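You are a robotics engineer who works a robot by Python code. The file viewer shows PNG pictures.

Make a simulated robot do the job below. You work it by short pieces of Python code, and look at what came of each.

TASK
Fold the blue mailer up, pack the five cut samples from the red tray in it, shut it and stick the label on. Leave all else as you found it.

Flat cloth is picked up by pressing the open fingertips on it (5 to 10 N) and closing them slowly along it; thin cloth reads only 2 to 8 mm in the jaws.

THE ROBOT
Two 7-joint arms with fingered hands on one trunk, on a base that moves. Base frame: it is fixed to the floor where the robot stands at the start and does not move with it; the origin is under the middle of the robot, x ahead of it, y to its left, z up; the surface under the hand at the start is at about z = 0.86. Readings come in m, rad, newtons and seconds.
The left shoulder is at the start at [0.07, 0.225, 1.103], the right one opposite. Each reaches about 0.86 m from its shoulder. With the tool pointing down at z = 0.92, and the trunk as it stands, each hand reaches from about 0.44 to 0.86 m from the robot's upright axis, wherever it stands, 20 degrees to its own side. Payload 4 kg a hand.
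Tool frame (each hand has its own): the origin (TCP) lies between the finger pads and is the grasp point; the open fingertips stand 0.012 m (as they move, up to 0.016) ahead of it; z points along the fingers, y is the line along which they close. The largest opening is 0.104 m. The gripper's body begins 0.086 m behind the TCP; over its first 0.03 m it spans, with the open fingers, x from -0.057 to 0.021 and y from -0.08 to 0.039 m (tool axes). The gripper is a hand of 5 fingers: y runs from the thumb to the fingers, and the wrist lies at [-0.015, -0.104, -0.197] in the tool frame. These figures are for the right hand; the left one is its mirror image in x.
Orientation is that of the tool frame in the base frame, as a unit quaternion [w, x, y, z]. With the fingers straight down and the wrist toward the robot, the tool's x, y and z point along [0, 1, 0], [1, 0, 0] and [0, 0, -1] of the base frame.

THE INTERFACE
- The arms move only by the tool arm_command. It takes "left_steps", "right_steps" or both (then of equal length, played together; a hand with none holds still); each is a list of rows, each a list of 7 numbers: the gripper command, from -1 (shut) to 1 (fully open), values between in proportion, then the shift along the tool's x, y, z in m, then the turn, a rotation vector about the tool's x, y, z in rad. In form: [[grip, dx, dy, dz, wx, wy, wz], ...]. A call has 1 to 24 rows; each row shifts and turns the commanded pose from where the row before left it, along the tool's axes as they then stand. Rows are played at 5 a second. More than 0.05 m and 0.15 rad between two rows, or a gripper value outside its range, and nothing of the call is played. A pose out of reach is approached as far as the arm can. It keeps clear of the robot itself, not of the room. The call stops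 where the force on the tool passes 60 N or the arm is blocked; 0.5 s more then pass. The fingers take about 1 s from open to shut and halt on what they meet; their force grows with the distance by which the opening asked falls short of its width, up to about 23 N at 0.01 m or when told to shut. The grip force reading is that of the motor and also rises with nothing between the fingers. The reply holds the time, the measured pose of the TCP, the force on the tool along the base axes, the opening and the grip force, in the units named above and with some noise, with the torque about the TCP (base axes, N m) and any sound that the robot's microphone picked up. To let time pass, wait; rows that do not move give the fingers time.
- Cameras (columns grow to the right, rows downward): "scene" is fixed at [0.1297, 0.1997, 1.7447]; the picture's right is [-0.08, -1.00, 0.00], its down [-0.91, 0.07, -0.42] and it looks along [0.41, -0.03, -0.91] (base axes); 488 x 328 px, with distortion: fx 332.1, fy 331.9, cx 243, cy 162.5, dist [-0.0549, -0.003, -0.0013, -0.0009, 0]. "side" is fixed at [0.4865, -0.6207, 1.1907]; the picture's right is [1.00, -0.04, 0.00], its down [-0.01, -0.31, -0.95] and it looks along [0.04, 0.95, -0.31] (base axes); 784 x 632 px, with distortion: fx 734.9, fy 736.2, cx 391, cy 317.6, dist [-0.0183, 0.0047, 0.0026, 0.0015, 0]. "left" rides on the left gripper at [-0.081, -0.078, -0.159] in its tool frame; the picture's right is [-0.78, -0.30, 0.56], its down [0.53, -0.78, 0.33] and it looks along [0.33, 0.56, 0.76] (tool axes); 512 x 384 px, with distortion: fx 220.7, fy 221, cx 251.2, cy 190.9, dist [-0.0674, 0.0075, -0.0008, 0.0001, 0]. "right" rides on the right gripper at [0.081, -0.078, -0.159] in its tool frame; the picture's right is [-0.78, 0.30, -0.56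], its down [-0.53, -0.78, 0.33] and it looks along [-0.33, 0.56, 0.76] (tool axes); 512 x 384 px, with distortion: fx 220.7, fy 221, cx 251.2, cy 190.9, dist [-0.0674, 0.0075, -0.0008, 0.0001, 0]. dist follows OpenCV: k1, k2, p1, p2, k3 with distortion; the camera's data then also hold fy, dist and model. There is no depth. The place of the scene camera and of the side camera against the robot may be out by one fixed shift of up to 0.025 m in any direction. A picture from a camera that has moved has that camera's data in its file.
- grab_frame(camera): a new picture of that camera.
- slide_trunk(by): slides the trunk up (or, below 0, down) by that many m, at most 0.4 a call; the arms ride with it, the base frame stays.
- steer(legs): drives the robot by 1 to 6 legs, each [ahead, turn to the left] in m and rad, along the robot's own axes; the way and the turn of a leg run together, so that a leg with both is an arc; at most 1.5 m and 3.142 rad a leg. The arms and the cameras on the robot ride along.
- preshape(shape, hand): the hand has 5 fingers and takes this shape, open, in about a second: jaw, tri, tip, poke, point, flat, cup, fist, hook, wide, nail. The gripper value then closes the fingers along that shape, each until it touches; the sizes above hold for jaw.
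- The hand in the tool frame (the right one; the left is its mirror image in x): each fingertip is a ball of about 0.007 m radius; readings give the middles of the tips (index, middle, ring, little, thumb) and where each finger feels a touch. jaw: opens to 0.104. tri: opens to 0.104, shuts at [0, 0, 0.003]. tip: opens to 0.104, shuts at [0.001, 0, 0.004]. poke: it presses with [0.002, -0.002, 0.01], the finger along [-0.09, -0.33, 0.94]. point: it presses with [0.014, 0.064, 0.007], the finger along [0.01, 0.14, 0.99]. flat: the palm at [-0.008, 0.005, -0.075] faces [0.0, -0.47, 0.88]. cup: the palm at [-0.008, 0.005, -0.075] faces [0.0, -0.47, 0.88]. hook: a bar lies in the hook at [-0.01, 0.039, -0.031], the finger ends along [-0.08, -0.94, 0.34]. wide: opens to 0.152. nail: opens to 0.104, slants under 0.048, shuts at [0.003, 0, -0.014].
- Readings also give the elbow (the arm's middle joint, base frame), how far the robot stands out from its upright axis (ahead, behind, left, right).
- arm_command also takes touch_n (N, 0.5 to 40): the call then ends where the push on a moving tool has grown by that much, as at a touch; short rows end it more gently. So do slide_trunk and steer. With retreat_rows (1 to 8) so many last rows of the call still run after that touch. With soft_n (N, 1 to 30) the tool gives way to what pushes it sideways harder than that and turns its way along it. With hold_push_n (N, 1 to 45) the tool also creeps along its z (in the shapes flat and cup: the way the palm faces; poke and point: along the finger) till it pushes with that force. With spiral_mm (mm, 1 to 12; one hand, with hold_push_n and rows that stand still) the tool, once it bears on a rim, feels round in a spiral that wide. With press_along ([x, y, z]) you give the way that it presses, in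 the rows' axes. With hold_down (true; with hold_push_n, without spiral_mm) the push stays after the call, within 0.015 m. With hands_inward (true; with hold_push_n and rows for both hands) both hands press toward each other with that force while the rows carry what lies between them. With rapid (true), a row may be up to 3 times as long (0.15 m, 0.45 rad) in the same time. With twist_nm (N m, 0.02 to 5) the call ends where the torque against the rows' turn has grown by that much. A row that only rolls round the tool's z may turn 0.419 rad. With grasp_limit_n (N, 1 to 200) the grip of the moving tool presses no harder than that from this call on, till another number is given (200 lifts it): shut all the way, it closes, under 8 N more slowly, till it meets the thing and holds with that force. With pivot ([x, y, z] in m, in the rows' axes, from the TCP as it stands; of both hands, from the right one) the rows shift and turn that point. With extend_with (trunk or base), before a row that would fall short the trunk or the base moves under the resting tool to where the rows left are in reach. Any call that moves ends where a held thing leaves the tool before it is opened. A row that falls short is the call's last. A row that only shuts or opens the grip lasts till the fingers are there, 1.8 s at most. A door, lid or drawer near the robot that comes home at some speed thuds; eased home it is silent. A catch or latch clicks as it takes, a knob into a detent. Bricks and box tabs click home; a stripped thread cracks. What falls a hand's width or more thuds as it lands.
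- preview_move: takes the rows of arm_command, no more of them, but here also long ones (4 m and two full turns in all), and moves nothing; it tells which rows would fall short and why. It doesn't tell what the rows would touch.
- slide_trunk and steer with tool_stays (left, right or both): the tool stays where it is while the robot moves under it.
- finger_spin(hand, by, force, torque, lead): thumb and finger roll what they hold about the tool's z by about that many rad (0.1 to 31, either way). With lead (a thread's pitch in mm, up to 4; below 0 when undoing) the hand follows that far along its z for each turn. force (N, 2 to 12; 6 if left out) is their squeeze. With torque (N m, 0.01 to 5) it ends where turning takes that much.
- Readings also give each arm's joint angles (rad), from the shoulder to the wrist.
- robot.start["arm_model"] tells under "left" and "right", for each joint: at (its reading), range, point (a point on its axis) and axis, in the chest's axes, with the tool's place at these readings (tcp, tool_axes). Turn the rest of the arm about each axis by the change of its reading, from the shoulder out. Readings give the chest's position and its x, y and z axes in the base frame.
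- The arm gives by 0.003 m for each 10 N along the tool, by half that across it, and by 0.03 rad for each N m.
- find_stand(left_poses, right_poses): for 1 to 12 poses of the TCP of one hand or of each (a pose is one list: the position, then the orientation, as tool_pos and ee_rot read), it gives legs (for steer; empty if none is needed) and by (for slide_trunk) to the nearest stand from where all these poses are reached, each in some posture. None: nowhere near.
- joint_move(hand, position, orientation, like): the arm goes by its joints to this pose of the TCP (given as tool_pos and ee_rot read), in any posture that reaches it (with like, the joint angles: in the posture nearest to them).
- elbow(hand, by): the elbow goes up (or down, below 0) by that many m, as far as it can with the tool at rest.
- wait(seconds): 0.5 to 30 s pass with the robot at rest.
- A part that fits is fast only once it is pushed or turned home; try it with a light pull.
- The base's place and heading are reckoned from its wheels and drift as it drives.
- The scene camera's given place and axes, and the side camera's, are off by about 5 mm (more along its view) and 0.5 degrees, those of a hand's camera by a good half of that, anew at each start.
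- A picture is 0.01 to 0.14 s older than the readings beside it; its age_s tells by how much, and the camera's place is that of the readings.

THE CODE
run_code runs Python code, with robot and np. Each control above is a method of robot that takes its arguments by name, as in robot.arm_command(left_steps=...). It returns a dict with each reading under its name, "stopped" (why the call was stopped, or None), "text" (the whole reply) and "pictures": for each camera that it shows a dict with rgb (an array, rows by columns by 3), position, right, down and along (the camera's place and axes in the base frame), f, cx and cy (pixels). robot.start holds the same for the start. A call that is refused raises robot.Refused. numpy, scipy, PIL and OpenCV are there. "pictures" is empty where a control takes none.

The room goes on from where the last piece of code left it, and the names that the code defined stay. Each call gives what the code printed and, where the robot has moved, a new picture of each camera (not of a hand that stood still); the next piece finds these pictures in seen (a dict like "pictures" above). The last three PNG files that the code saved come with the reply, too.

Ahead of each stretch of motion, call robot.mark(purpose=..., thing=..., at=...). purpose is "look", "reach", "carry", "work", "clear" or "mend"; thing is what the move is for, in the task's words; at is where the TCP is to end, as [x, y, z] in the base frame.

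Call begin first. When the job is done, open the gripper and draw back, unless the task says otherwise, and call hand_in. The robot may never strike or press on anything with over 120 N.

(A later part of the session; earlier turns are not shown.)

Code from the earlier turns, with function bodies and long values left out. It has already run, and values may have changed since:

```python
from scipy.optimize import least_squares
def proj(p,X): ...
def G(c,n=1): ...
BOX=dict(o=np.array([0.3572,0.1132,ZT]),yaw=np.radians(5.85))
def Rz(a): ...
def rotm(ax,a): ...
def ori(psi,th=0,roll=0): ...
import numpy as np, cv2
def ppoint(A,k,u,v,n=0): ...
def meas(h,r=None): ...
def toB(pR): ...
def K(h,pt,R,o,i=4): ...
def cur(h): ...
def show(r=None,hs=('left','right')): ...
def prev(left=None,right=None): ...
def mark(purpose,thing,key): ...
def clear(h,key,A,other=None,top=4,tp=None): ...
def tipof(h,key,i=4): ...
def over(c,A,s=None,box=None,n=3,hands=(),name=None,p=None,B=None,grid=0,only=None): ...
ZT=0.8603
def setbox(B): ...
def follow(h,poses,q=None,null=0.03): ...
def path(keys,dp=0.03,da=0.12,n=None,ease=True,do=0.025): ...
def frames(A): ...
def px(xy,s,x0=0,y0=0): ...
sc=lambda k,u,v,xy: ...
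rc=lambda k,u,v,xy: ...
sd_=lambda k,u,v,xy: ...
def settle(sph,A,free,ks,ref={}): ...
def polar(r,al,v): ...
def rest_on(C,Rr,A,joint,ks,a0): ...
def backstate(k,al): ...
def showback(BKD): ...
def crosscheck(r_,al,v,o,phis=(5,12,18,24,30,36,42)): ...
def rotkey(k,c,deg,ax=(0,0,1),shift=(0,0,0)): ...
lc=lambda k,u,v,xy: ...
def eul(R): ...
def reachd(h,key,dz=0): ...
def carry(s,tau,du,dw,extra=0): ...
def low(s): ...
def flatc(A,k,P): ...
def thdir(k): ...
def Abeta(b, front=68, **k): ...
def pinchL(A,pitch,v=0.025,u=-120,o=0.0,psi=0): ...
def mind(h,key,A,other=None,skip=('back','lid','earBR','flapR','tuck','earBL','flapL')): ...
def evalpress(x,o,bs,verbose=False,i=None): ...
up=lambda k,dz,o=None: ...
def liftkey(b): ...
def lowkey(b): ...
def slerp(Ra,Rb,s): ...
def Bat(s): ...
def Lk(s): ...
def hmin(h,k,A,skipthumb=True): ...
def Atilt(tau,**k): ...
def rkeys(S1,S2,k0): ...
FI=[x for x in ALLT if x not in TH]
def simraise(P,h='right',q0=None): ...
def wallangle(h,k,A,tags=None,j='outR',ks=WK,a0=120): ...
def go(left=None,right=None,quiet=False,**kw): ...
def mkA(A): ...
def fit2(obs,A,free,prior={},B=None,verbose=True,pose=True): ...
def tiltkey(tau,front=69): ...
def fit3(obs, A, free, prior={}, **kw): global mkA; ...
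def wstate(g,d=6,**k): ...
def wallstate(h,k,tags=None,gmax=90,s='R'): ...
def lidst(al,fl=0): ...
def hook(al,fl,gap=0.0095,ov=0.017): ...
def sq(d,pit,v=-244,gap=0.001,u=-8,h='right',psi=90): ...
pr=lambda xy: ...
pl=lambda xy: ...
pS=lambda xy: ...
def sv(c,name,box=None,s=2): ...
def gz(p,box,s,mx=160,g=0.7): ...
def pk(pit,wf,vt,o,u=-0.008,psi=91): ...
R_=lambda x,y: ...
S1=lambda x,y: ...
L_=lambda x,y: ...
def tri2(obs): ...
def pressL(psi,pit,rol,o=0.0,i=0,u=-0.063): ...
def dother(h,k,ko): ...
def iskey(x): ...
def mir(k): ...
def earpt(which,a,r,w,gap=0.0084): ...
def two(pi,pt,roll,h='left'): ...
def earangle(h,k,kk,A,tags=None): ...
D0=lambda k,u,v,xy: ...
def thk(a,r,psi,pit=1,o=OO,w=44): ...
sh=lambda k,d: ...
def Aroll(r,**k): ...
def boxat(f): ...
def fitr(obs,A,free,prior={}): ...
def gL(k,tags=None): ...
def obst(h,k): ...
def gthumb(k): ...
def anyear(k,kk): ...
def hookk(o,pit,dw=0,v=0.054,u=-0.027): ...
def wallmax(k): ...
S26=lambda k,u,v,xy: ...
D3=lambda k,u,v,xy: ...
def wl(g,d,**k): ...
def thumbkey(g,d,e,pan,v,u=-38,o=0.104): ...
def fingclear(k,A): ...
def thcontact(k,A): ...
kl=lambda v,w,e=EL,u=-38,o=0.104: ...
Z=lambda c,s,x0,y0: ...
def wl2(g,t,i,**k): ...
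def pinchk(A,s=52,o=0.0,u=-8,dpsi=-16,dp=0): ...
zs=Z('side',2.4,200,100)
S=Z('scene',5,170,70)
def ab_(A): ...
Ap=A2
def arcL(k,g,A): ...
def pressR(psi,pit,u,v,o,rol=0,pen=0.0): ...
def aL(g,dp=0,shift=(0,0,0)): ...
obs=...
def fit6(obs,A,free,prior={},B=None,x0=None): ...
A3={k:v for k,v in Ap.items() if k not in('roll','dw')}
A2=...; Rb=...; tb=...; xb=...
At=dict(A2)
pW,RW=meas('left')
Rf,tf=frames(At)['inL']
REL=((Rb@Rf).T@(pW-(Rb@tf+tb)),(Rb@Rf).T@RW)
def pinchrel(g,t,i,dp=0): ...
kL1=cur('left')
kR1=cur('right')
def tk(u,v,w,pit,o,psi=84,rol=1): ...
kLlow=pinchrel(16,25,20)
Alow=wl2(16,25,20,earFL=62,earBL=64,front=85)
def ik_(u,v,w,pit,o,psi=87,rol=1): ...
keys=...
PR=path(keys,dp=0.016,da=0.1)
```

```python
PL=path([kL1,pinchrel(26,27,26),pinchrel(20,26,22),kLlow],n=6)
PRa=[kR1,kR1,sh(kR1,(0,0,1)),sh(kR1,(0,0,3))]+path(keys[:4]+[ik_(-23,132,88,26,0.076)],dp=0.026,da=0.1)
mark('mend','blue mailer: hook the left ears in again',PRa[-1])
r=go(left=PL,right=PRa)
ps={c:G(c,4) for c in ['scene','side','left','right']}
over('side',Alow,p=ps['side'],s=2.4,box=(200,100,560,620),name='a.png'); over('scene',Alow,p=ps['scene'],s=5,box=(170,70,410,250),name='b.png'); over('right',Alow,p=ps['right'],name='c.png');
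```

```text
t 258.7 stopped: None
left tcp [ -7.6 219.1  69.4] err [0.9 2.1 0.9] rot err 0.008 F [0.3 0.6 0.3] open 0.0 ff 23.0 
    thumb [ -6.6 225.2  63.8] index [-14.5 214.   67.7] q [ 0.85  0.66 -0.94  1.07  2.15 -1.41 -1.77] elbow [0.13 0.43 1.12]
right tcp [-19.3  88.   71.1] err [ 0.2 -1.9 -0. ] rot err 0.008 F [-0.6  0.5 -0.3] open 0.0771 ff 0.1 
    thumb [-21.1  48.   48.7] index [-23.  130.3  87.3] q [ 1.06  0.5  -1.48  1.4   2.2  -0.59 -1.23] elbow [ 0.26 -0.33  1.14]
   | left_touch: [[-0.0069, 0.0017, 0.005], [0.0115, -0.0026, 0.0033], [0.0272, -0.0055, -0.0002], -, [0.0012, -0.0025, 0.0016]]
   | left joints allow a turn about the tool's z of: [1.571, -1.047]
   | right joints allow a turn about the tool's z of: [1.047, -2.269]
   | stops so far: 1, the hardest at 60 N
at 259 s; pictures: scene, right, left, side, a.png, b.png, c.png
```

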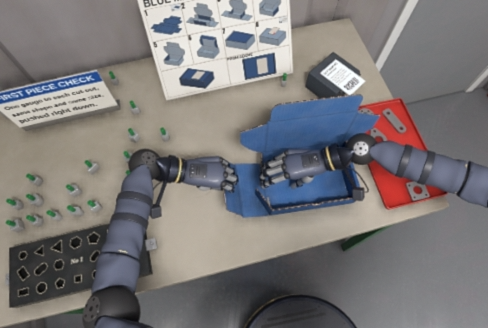

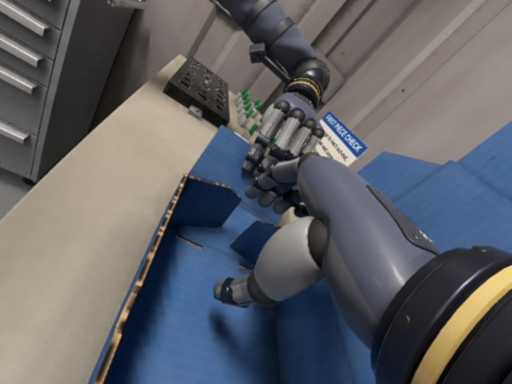

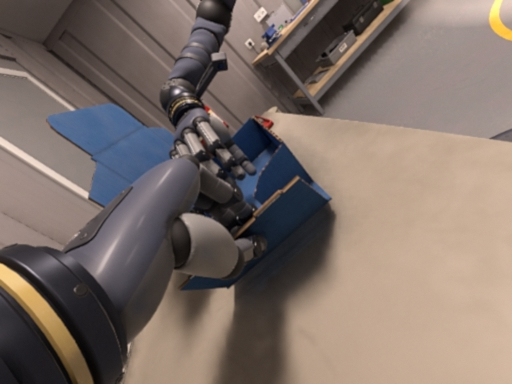

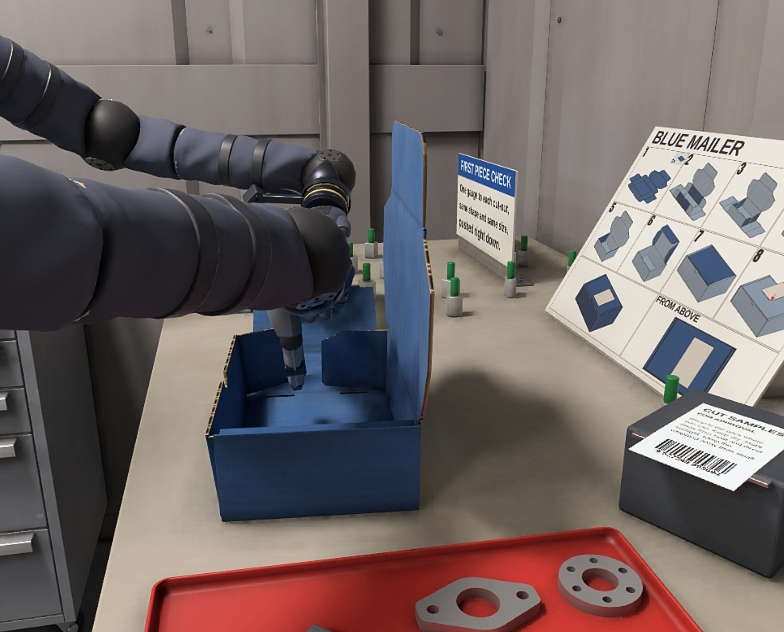

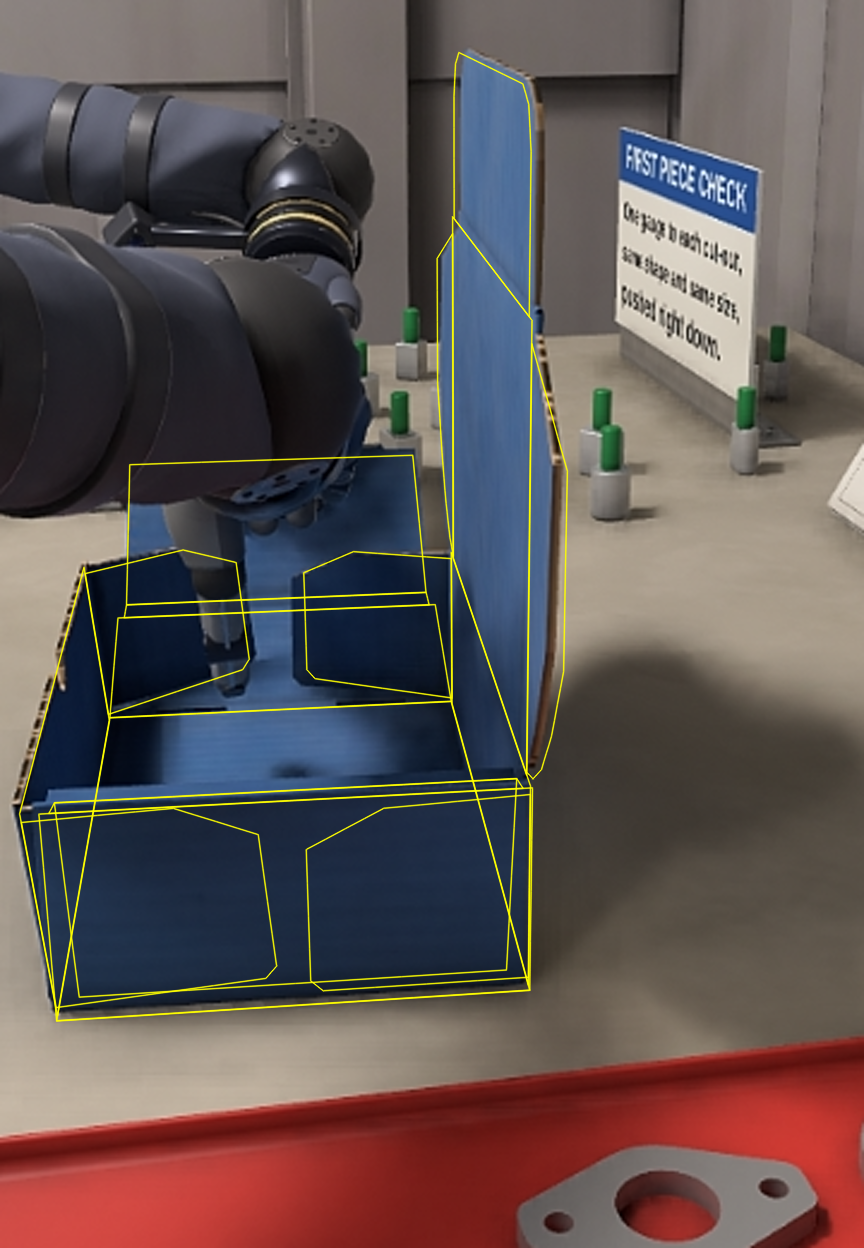

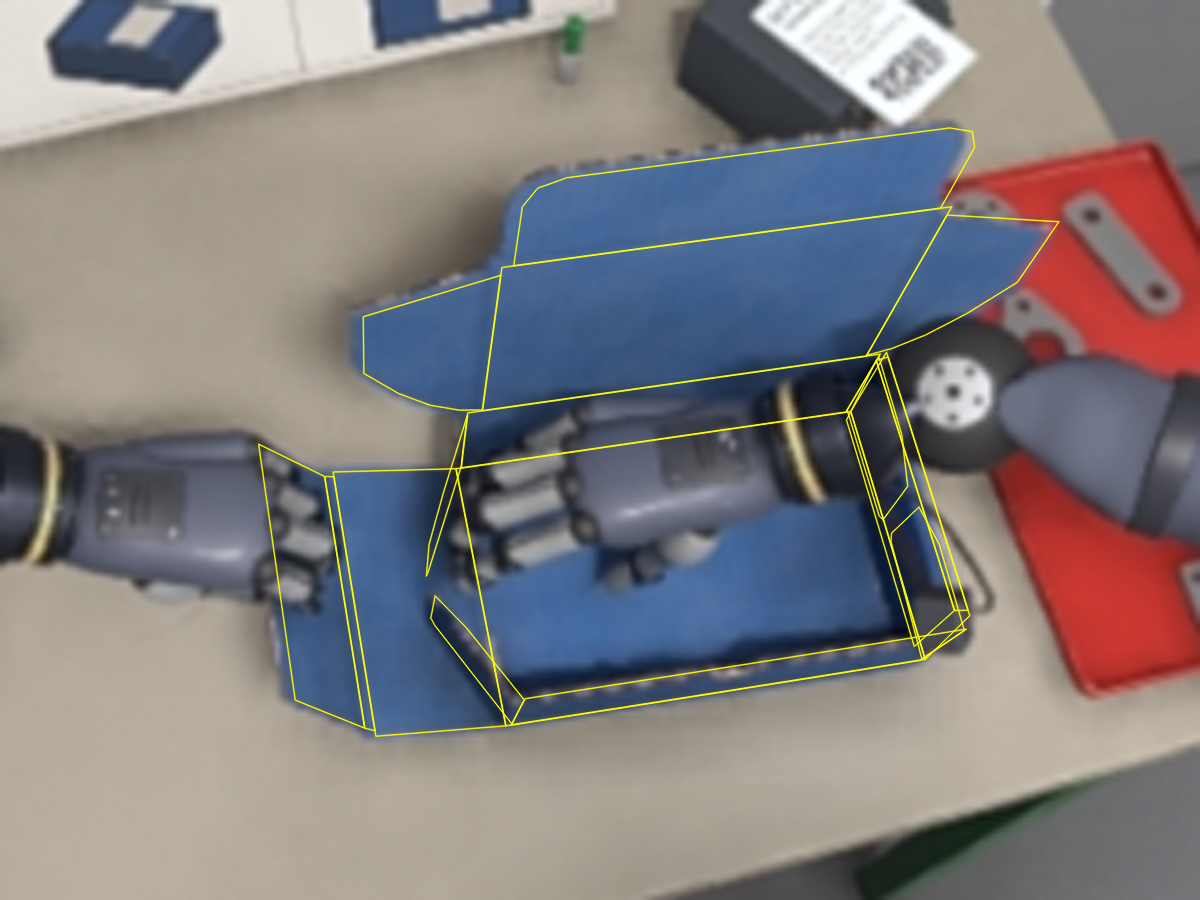

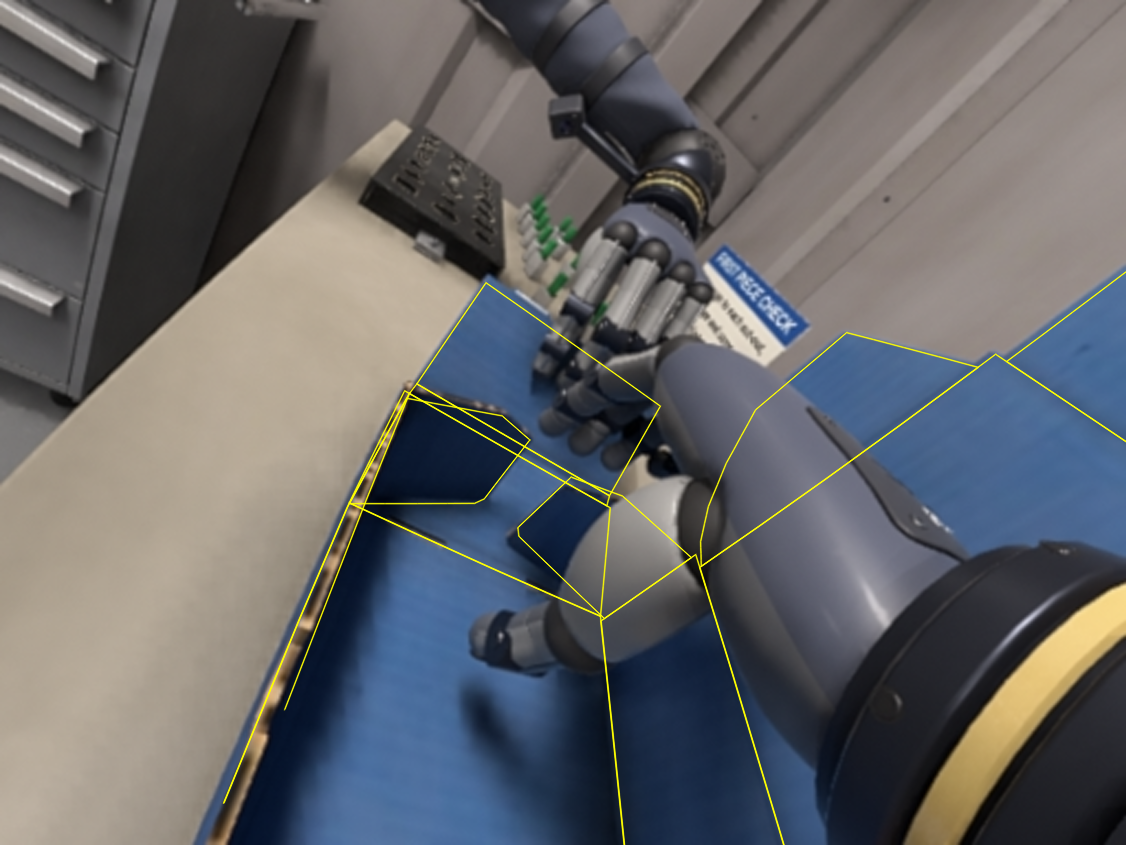

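```python
obs=[zs('outR',77,-192,(529,775)),zs('outR',-77,-192,(32,805)),zs('base',-77,-118,(54,1008)),zs('base',77,-118,(528,980)),zs('front',-150,-115,(17,805)),zs('back',150,115,(450,552)),zs('flapR',271,-171,(559,458)),zs('front',-150,115,(84,566)),zs('earBL',132,187,(293,578)),
 S('outL',-77,192,(368,738)),S('front',-150,115,(516,699)),S('flapR',271,-171,(1050,224)),S('flapL',271,171,(352,314)),S('inL',-70,268.5,(284,700)),S('outL',77,192,(328,470)),
 rc('front',-150,115,(410,385)),rc('earFL',-132,187,(531,436)),rc('earBL',82,186,(508,538)),rc('inL',-70,268.5,(488,275)),rc('flapL',271,171,(848,333))]
A2,B2=fit2(obs,Alow,['front','back','lid','outL','topL','inL','earFL','earBL'],prior={'topL':(25,5)})
setbox(B2); Alow=A2
kL1=cur('left'); kR1=cur('right'); print(np.round(kL1[0]*1e3),eul(kL1[1]),np.round(tipof('right',kR1,0)*1e3),eul(kR1[1]))
keys=[kR1,ik_(-23,146,83,27,0.076),ik_(-23,160,69,27,0.076),ik_(-23,160,57,27,0.076),ik_(-23,145,54.5,27,0.076),ik_(-23,126,54,27,0.076),ik_(-23,124.5,50,27,0.076),ik_(-23,124.5,44,27,0.076)]
PR=path(keys,dp=0.010,da=0.1)
for i,a in enumerate(PR):
    print(i,np.round(tipof('right',a)*1e3),np.round(tipof('right',a,0)*1e3),'%.0f'%(a[2]*1e3),clear('right',a,Alow,top=4),'| other %.0f %s'%(dother('right',a,kL1)[0]*1e3,dother('right',a,kL1)[1]))
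```

```text
{'front': 84.8, 'back': 89.8, 'lid': -0.0, 'outL': 18.5, 'topL': 25.0, 'inL': 16.3, 'earFL': 63.8, 'earBL': 75.7} o [0.4341 0.0099 0.8603] yaw 3.89 res [-1.2  2.4  1.9  0.3  0.1  1.2 -1.8  0.8 -0.1  0.3 -0.  -1.6  1.   3.2 -0.2 -1.4  0.   0.2 -0.2 -0.6 -0.5  0.4 -0.1 -0.1  0.1  0.4 -0.2 -0.1 -0.5  0.   0.6 -0.4  0.
 -0.   0.4  0.   0.6  0.4 -2.7 -1.9 -0. ]
[ -9. 212.  68.] [-100.    26.7    5.7] [-23. 127.  88.] [87.2 26.   1. ]
0 [-22.  50.  49.] [-23. 132.  88.] 76 earFL/index3 14 earBL/ring3 21 earFL/index2 28 earBL/ring2 35 | other 45 middle2-middle2
1 [-22.  60.  45.] [-23. 141.  85.] 76 earFL/index3 12 earBL/ring3 21 earFL/index2 25 base/thumb3 33 | other 36 middle2-middle2
2 [-22.  69.  41.] [-23. 150.  81.] 76 earFL/index3 10 earBL/ring3 21 earFL/index2 23 base/thumb3 28 | other 28 middle2-middle2
3 [-22.  76.  35.] [-23. 157.  75.] 76 earFL/index3 9 earFL/index2 20 earBL/ring3 22 base/thumb3 22 | other 20 middle2-middle2
4 [-22.  79.  26.] [-23. 160.  66.] 76 earFL/index3 6 base/thumb3 13 earFL/index2 14 table/thumb3 16 | other 18 middle2-middle2
5 [-22.  79.  16.] [-23. 159.  56.] 76 base/thumb3 4 earFL/index3 4 earFL/index2 6 table/thumb3 7 | other 21 middle2-middle2
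6 [-22.  69.  15.] [-23. 150.  55.] 76 earFL/index3 -5 earFL/index2 -1 base/thumb3 2 earBL/little3 3 | other 30 middle2-middle2
7 [-22.  59.  14.] [-23. 140.  54.] 76 earFL/index3 -5 earBL/ring3 -3 earFL/index2 -2 base/thumb3 2 | other 40 middle2-middle2
8 [-22.  49.  14.] [-23. 130.  54.] 76 earBL/ring3 -5 earFL/index3 1 base/thumb3 2 table/thumb3 4 | other 49 middle2-middle2
9 [-22.  44.   9.] [-23. 125.  49.] 76 base/thumb3 -1 table/thumb3 -1 earBL/ring3 -1 earBL/ring2 4 | other 56 middle2-middle2
10 [-22.  44.   4.] [-23. 125.  44.] 76 table/thumb3 -6 base/thumb3 -6 earBL/ring3 -1 earBL/ring2 2 | other 58 middle2-middle2
at 259 s; pictures: none, as the robot has not moved
```

```python
keys=[kR1,ik_(-23,146,83,27,0.076),ik_(-23,161,70,27,0.076),ik_(-23,161,58,27,0.076),ik_(-23,145,56,27,0.076),ik_(-23,125,55.5,27,0.076),ik_(-23,122,51,27,0.076)]
PR=path(keys,dp=0.011,da=0.1)+[ik_(-23,122,47,27,0.076),ik_(-23,122,43.5,27,0.076)]
mark('mend','blue mailer: hook the left ears in again',PR[-1])
r=go(right=PR); show(r,['left'])
ps={c:G(c,4) for c in ['scene','side','left','right']}
A={**Alow,'earFL':94,'earBL':102}
over('side',A,p=ps['side'],s=2.4,box=(200,100,560,620),name='a.png'); over('scene',A,p=ps['scene'],s=5,box=(170,70,410,250),name='b.png'); over('right',A,p=ps['right'],name='c.png');
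```

```text
t 261.6 stopped: None
right tcp [-18.5  78.8  32.7] err [ 1.  -1.4  6.8] rot err 0.013 F [-1.6 -1.5 17.7] open 0.0725 ff 0.0 
    thumb [-22.5  42.8  10.9] index [-22.1 121.5  49.1] q [ 0.96  0.47 -1.41  1.31  2.2  -0.62 -1.34] elbow [ 0.24 -0.33  1.11]
   | left_touch: [[-0.0073, 0.0012, 0.0046], [0.0115, -0.0024, 0.0031], [0.0262, -0.0055, -0.0003], -, [0.001, -0.0032, 0.0023]]
   | right_touch: [[0.0102, 0.0406, -0.0189], -, -, [-0.0453, 0.0379, -0.0212], [0.0044, -0.047, 0.0108]]
   | right joints allow a turn about the tool's z of: [1.047, -2.094]
   | stops so far: 1, the hardest at 60 N
t 261.6 stopped: None
left tcp [ -8.3 213.5  69.2] err [0.4 1.7 0.7] rot err 0.009 F [2.7 0.3 0.3] open 0.0 ff 23.1 
    thumb [ -5.3 219.4  64.3] index [-15.2 208.3  67.5] q [ 0.85  0.66 -0.94  1.07  2.15 -1.41 -1.77] elbow [0.13 0.43 1.12]
   | left_touch: [[-0.0073, 0.0012, 0.0046], [0.0115, -0.0024, 0.0031], [0.0262, -0.0055, -0.0003], -, [0.001, -0.0032, 0.0023]]
   | right_touch: [[0.0102, 0.0406, -0.0189], -, -, [-0.0453, 0.0379, -0.0212], [0.0044, -0.047, 0.0108]]
   | right joints allow a turn about the tool's z of: [1.047, -2.094]
   | stops so far: 1, the hardest at 60 N
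at 262 s; pictures: scene, right, side, a.png, b.png, c.png
```

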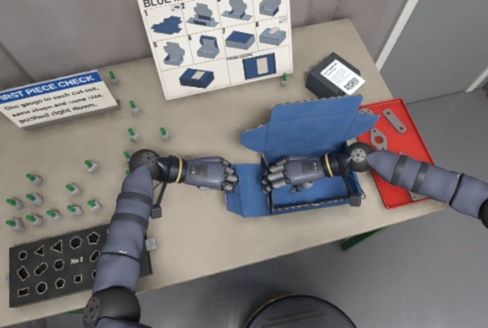

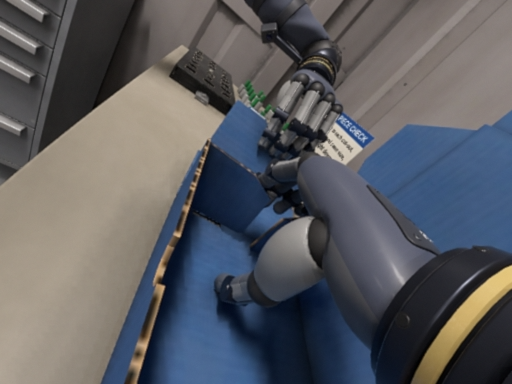

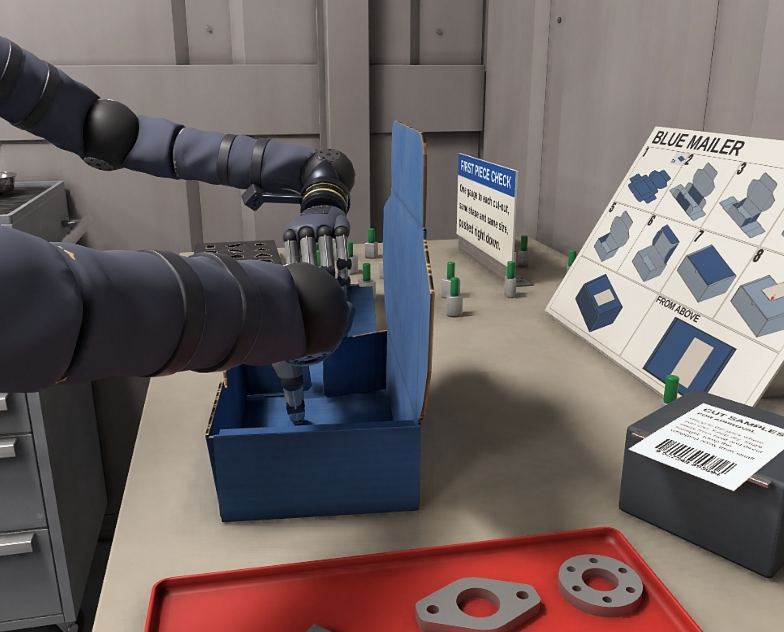

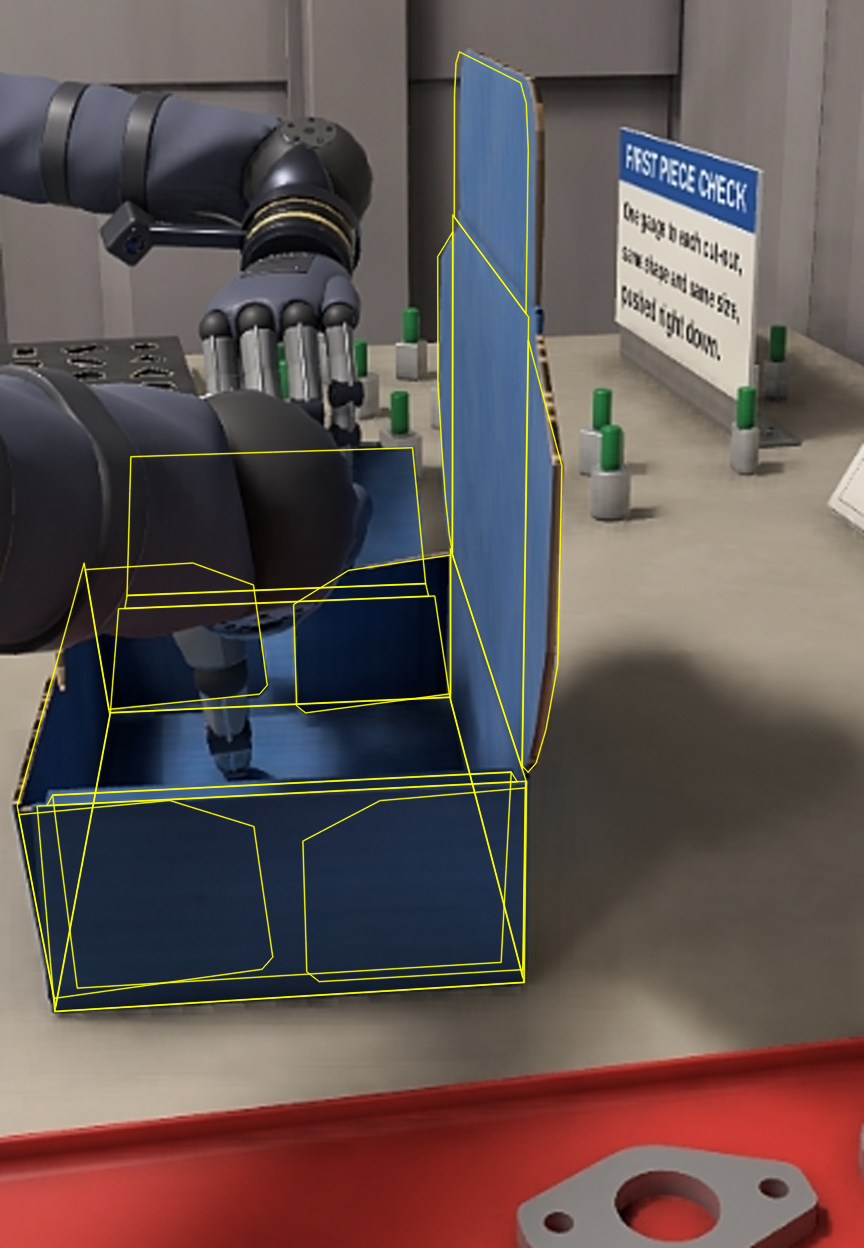

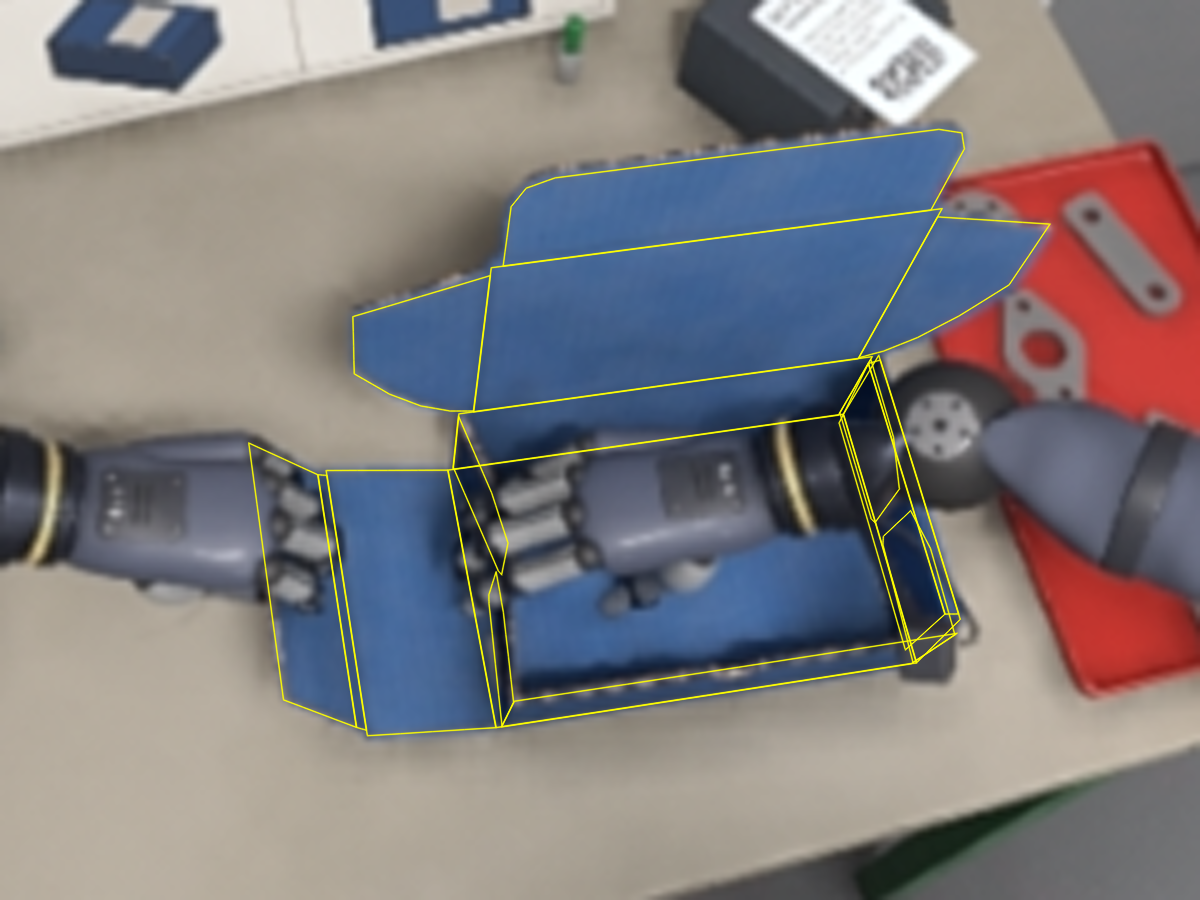

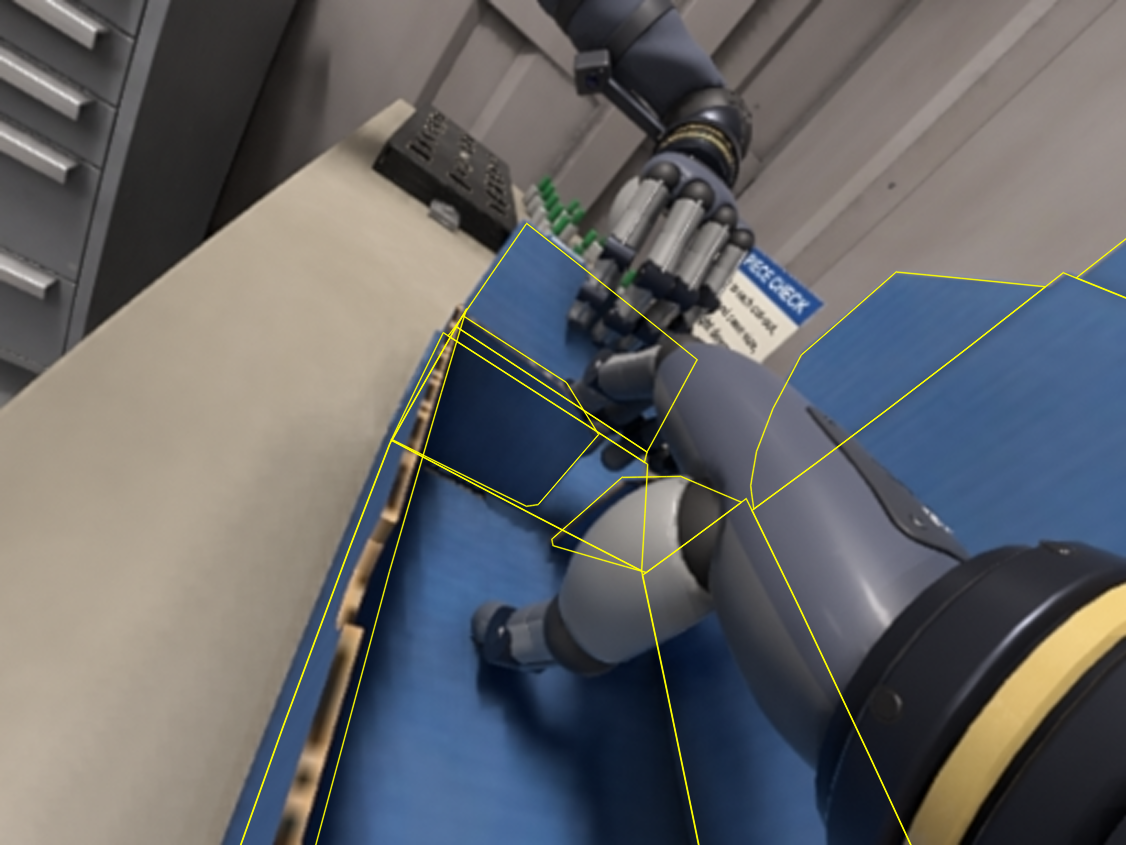

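```python
kL1=cur('left'); kR1=cur('right'); mR=(*toB(meas('right')),0.075)
th0=tipof('right',mR)
def rk(o,pit=27,th=th0): return K('right',th,ori(87,pit,1),o,4)
Rf,tf=frames(Alow)['inL']; REL=(Rf.T@(kL1[0]-tf),Rf.T@kL1[1]); print(REL[0]*1e3)
for o,pit in [(0.075,27),(0.06,27),(0.046,27),(0.06,32),(0.046,32)]:
    k=rk(o,pit); print('--',o,pit,np.round(tipof('right',k,0)*1e3),earangle('right',k,'earFL',Alow,FI)[0],earangle('right',k,'earBL',Alow,FI)[0],clear('right',k,wl2(85,22,16,earFL=160,earBL=160),top=6))
    print('    ',[(g,t+i,dp,round(dother('left',pinchrel(g,t,i,dp),k)[0]*1e3)) for g,t,i,dp in [(55,24,17,0),(65,24,17,0),(75,22,16,0),(75,22,16,12),(85,22,16,0),(85,22,16,15),(85,18,12,0),(85,18,12,15)]])
```

```text
[ -8.7267 241.8878   4.9841]
-- 0.075 27 [-22. 120.  51.] 98.0 108.0 inL/middle1 -9 outL/middle2 -7 outL/middle3 -7 topL/middle2 -4 base/thumb3 -2 topL/middle3 -0
     [(55, 41, 0, 11), (65, 41, 0, 1), (75, 38, 0, -10), (75, 38, 12, -5), (85, 38, 0, -19), (85, 38, 15, -16), (85, 30, 0, -15), (85, 30, 15, -10)]
-- 0.06 27 [-23. 107.  44.] 111.0 120.0 base/thumb3 -2 table/thumb3 1 inL/middle1 2 outL/middle2 4 outL/middle3 4 topL/middle2 7
     [(55, 41, 0, 22), (65, 41, 0, 10), (75, 38, 0, -4), (75, 38, 12, 2), (85, 38, 0, -17), (85, 38, 15, -11), (85, 30, 0, -11), (85, 30, 15, -4)]
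-- 0.046 27 [-24.  94.  37.] 121.0 128.0 base/thumb3 -2 table/thumb3 1 inL/middle1 13 base/thumb2 14 outL/middle2 14 outL/middle3 15
     [(55, 41, 0, 32), (65, 41, 0, 18), (75, 38, 0, 2), (75, 38, 12, 10), (85, 38, 0, -16), (85, 38, 15, -7), (85, 30, 0, -6), (85, 30, 15, 2)]
-- 0.06 32 [-23. 103.  49.] 113.0 123.0 base/thumb3 -2 table/thumb3 1 inL/middle1 5 outL/index3 8 outL/middle2 9 topL/middle2 11
     [(55, 41, 0, 23), (65, 41, 0, 10), (75, 38, 0, 0), (75, 38, 12, 4), (85, 38, 0, -16), (85, 38, 15, -9), (85, 30, 0, -8), (85, 30, 15, -2)]
-- 0.046 32 [-24.  92.  42.] 123.0 131.0 base/thumb3 -2 table/thumb3 1 base/thumb2 12 inL/middle1 16 inR/flange 17 topR/flange 17
     [(55, 41, 0, 34), (65, 41, 0, 20), (75, 38, 0, 7), (75, 38, 12, 13), (85, 38, 0, -13), (85, 38, 15, -3), (85, 30, 0, -2), (85, 30, 15, 6)]
at 262 s; pictures: none, as the robot has not moved
```

```python
REL=(REL[0]*[1,1,0]+[0,0,0.003],REL[1])
thc=tipof('right',kR1)+[0,-0.0005,0.001]
keysL=[kL1,pinchrel(28,24,17),pinchrel(42,24,17),pinchrel(55,23,16,3),pinchrel(68,21,14,9),pinchrel(80,19,13,14)]
PL=path(keysL,n=15)
PR=[kR1]*5+path([kR1,rk(0.061,30,thc),rk(0.046,33,thc)],n=6,ease=False); PR+=[PR[-1]]*(15-len(PR))
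for i,(a,b) in enumerate(zip(PL,PR)):
    bm=up(b,0.006); print(i,np.round(a[0]*1e3),eul(a[1]),'R',np.round(tipof('right',bm,0)*1e3),np.round(tipof('right',bm)*1e3),'%.0f'%(b[2]*1e3),'d %.0f %s'%(dother('left',a,bm)[0]*1e3,dother('left',a,bm)[1]),'lidflap:',clear('left',a,wl2(-20,0,0),top=2))
prev(left=PL,right=PR)
```

```text
0 [ -9. 210.  71.] [-100.2   25.3    5.4] R [-23. 122.  49.] [-22.  41.   9.] 76 d 57 middle2-middle2 lidflap: flapL/little1 46 flapL/little3 53
1 [ -9. 207.  75.] [-100.4   22.3    4.9] R [-23. 122.  49.] [-22.  41.   9.] 76 d 54 middle2-middle2 lidflap: flapL/little1 43 flapL/little3 49
2 [ -9. 204.  80.] [-100.7   19.3    4.3] R [-23. 122.  49.] [-22.  41.   9.] 76 d 51 middle2-middle2 lidflap: flapL/little1 40 flapL/little3 46
3 [ -9. 200.  84.] [-100.9   16.4    3.7] R [-23. 122.  49.] [-22.  41.   9.] 76 d 48 middle2-middle2 lidflap: flapL/little1 38 flapL/little3 43
4 [ -9. 196.  88.] [-101.1   13.4    3.2] R [-23. 122.  49.] [-22.  41.   9.] 76 d 44 middle2-middle2 lidflap: flapL/little1 36 flapL/little3 41
5 [ -9. 192.  91.] [-101.2   10.5    2.6] R [-23. 117.  49.] [-22.  41.  10.] 71 d 44 middle2-middle1 lidflap: flapL/little1 34 flapL/little3 39
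6 [ -9. 187.  95.] [-101.3    7.6    2. ] R [-24. 111.  48.] [-22.  41.  10.] 66 d 44 middle2-middle1 lidflap: flapL/palm 31 flapL/little3 39
7 [ -9. 181.  99.] [-101.4    4.6    1.4] R [-24. 106.  47.] [-22.  41.  10.] 61 d 44 middle2-middle1 lidflap: flapL/palm 27 flapL/little3 38
8 [ -9. 175. 103.] [-101.5    1.7    0.8] R [-24. 101.  46.] [-22.  41.  11.] 56 d 43 middle2-middle1 lidflap: flapL/palm 26 flapL/little3 38
9 [ -9. 167. 107.] [-101.5   -1.3    0.2] R [-24.  96.  44.] [-22.  41.  11.] 51 d 42 middle2-middle1 lidflap: flapL/palm 26 flapL/little3 38
10 [ -9. 157. 112.] [-101.5   -4.1   -0.4] R [-25.  92.  42.] [-22.  41.  10.] 46 d 39 middle2-middle1 lidflap: flapL/palm 26 lid/little1 36
11 [ -9. 145. 116.] [-101.5   -5.8   -0.7] R [-25.  92.  42.] [-22.  41.  10.] 46 d 32 middle2-middle1 lidflap: flapL/palm 26 lid/palm 31
12 [ -9. 132. 119.] [-101.5   -7.4   -1. ] R [-25.  92.  42.] [-22.  41.  10.] 46 d 26 middle2-middle1 lidflap: flapL/palm 25 lid/palm 26
13 [ -9. 119. 120.] [-101.4   -9.6   -1.5] R [-25.  92.  42.] [-22.  41.  10.] 46 d 18 middle2-middle1 lidflap: lid/palm 24 tuck/palm 24
14 [ -9. 112. 120.] [-101.4  -10.9   -1.7] R [-25.  92.  42.] [-22.  41.  10.] 46 d 14 middle2-middle1 lidflap: lid/palm 24 tuck/palm 24
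every row is in reach
left fingertips at the last pose, as now bent (base frame): [[0.409, 0.117, 0.976], [0.428, 0.117, 0.978], [0.444, 0.118, 0.98], [0.457, 0.11, 0.991], [0.418, 0.129, 0.98]]
right fingertips at the last pose, as now bent (base frame): [[0.402, 0.111, 0.903], [0.42, 0.112, 0.902], [0.436, 0.11, 0.905], [0.452, 0.103, 0.917], [0.408, 0.038, 0.856]]
at 262 s; pictures: scene, side
```

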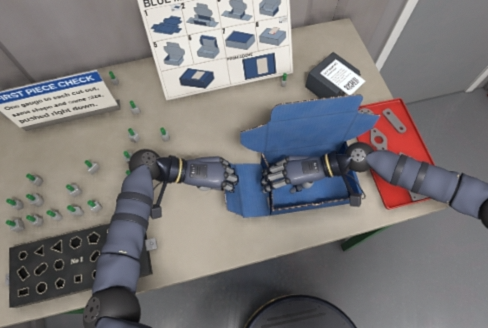

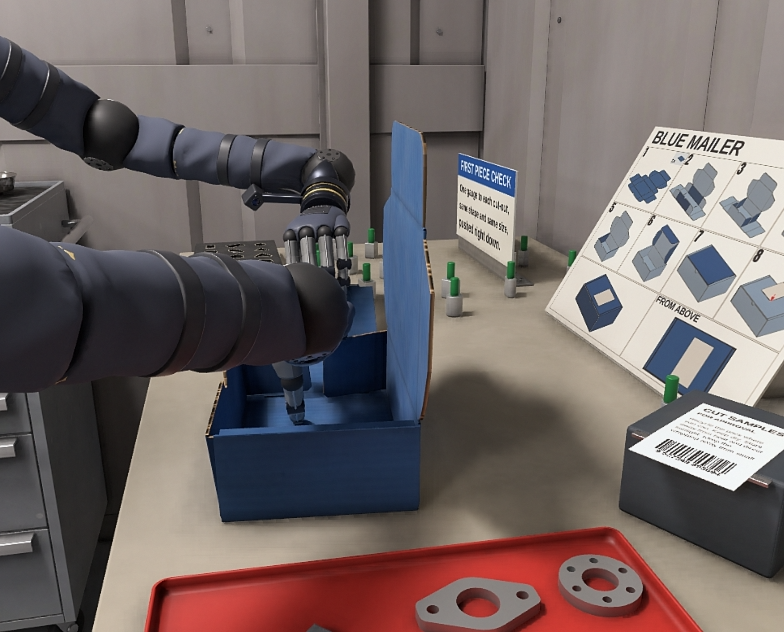

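```python
PR=[kR1]*6+path([kR1,rk(0.061,30,thc),rk(0.046,33,thc)],n=6,ease=False); PR+=[PR[-1]]*(15-len(PR))
mark('work','blue mailer: left side wall',PL[-1])
r=go(left=PL[:12],right=PR[:12],quiet=True)
if not r['stopped'] and r['right_opening']<0.052 and r['right_contact_force'][2]>8: r=go(left=PL[12:],quiet=True)
show(r)
ps={c:G(c,4) for c in ['scene','side','left','right']}
A=wl2(80,19,13,earFL=120,earBL=128,front=85)
over('left',A,p=ps['left'],name='a.png'); over('scene',A,p=ps['scene'],s=5,box=(170,70,410,250),name='b.png'); over('right',A,p=ps['right'],name='c.png');
```

```text
t 265.7 stopped: None
left tcp [ -9.9 111.8 120.5] err [-1.2 -0.4  0.1] rot err 0.012 F [ 0.3  1.3 -1.2] open 0.0 ff 23.3 
    thumb [ -7.7 120.1 119.6] index [-16.8 108.7 115.9] q [ 1.2   0.46 -1.26  1.39  1.59 -1.4  -0.95] elbow [0.21 0.38 1.18]
right tcp [-21.1  62.6  22.8] err [-0.7 -1.8 -0.1] rot err 0.010 F [-0.3  0.6  3.3] open 0.0404 ff 8.0 
    thumb [-23.   45.3  10.7] index [-25.2  86.1  34.6] q [ 0.84  0.49 -1.29  1.26  2.32 -0.7  -1.55] elbow [ 0.23 -0.34  1.09]
   | left_touch: [[-0.0073, 0.0012, 0.0033], [0.0103, -0.0028, 0.0029], [0.028, -0.0046, 0.0001], -, [0.0017, -0.003, 0.003]]
   | right_touch: [[0.0122, 0.0322, -0.0326], -, -, [-0.0502, 0.0301, -0.0327], [0.0054, -0.0223, 0.0111]]
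   | left joints allow a turn about the tool's z of: [2.094, -3.665]
   | stops so far: 1, the hardest at 60 N
at 266 s; pictures: scene, right, left, side, a.png, b.png, c.png
```

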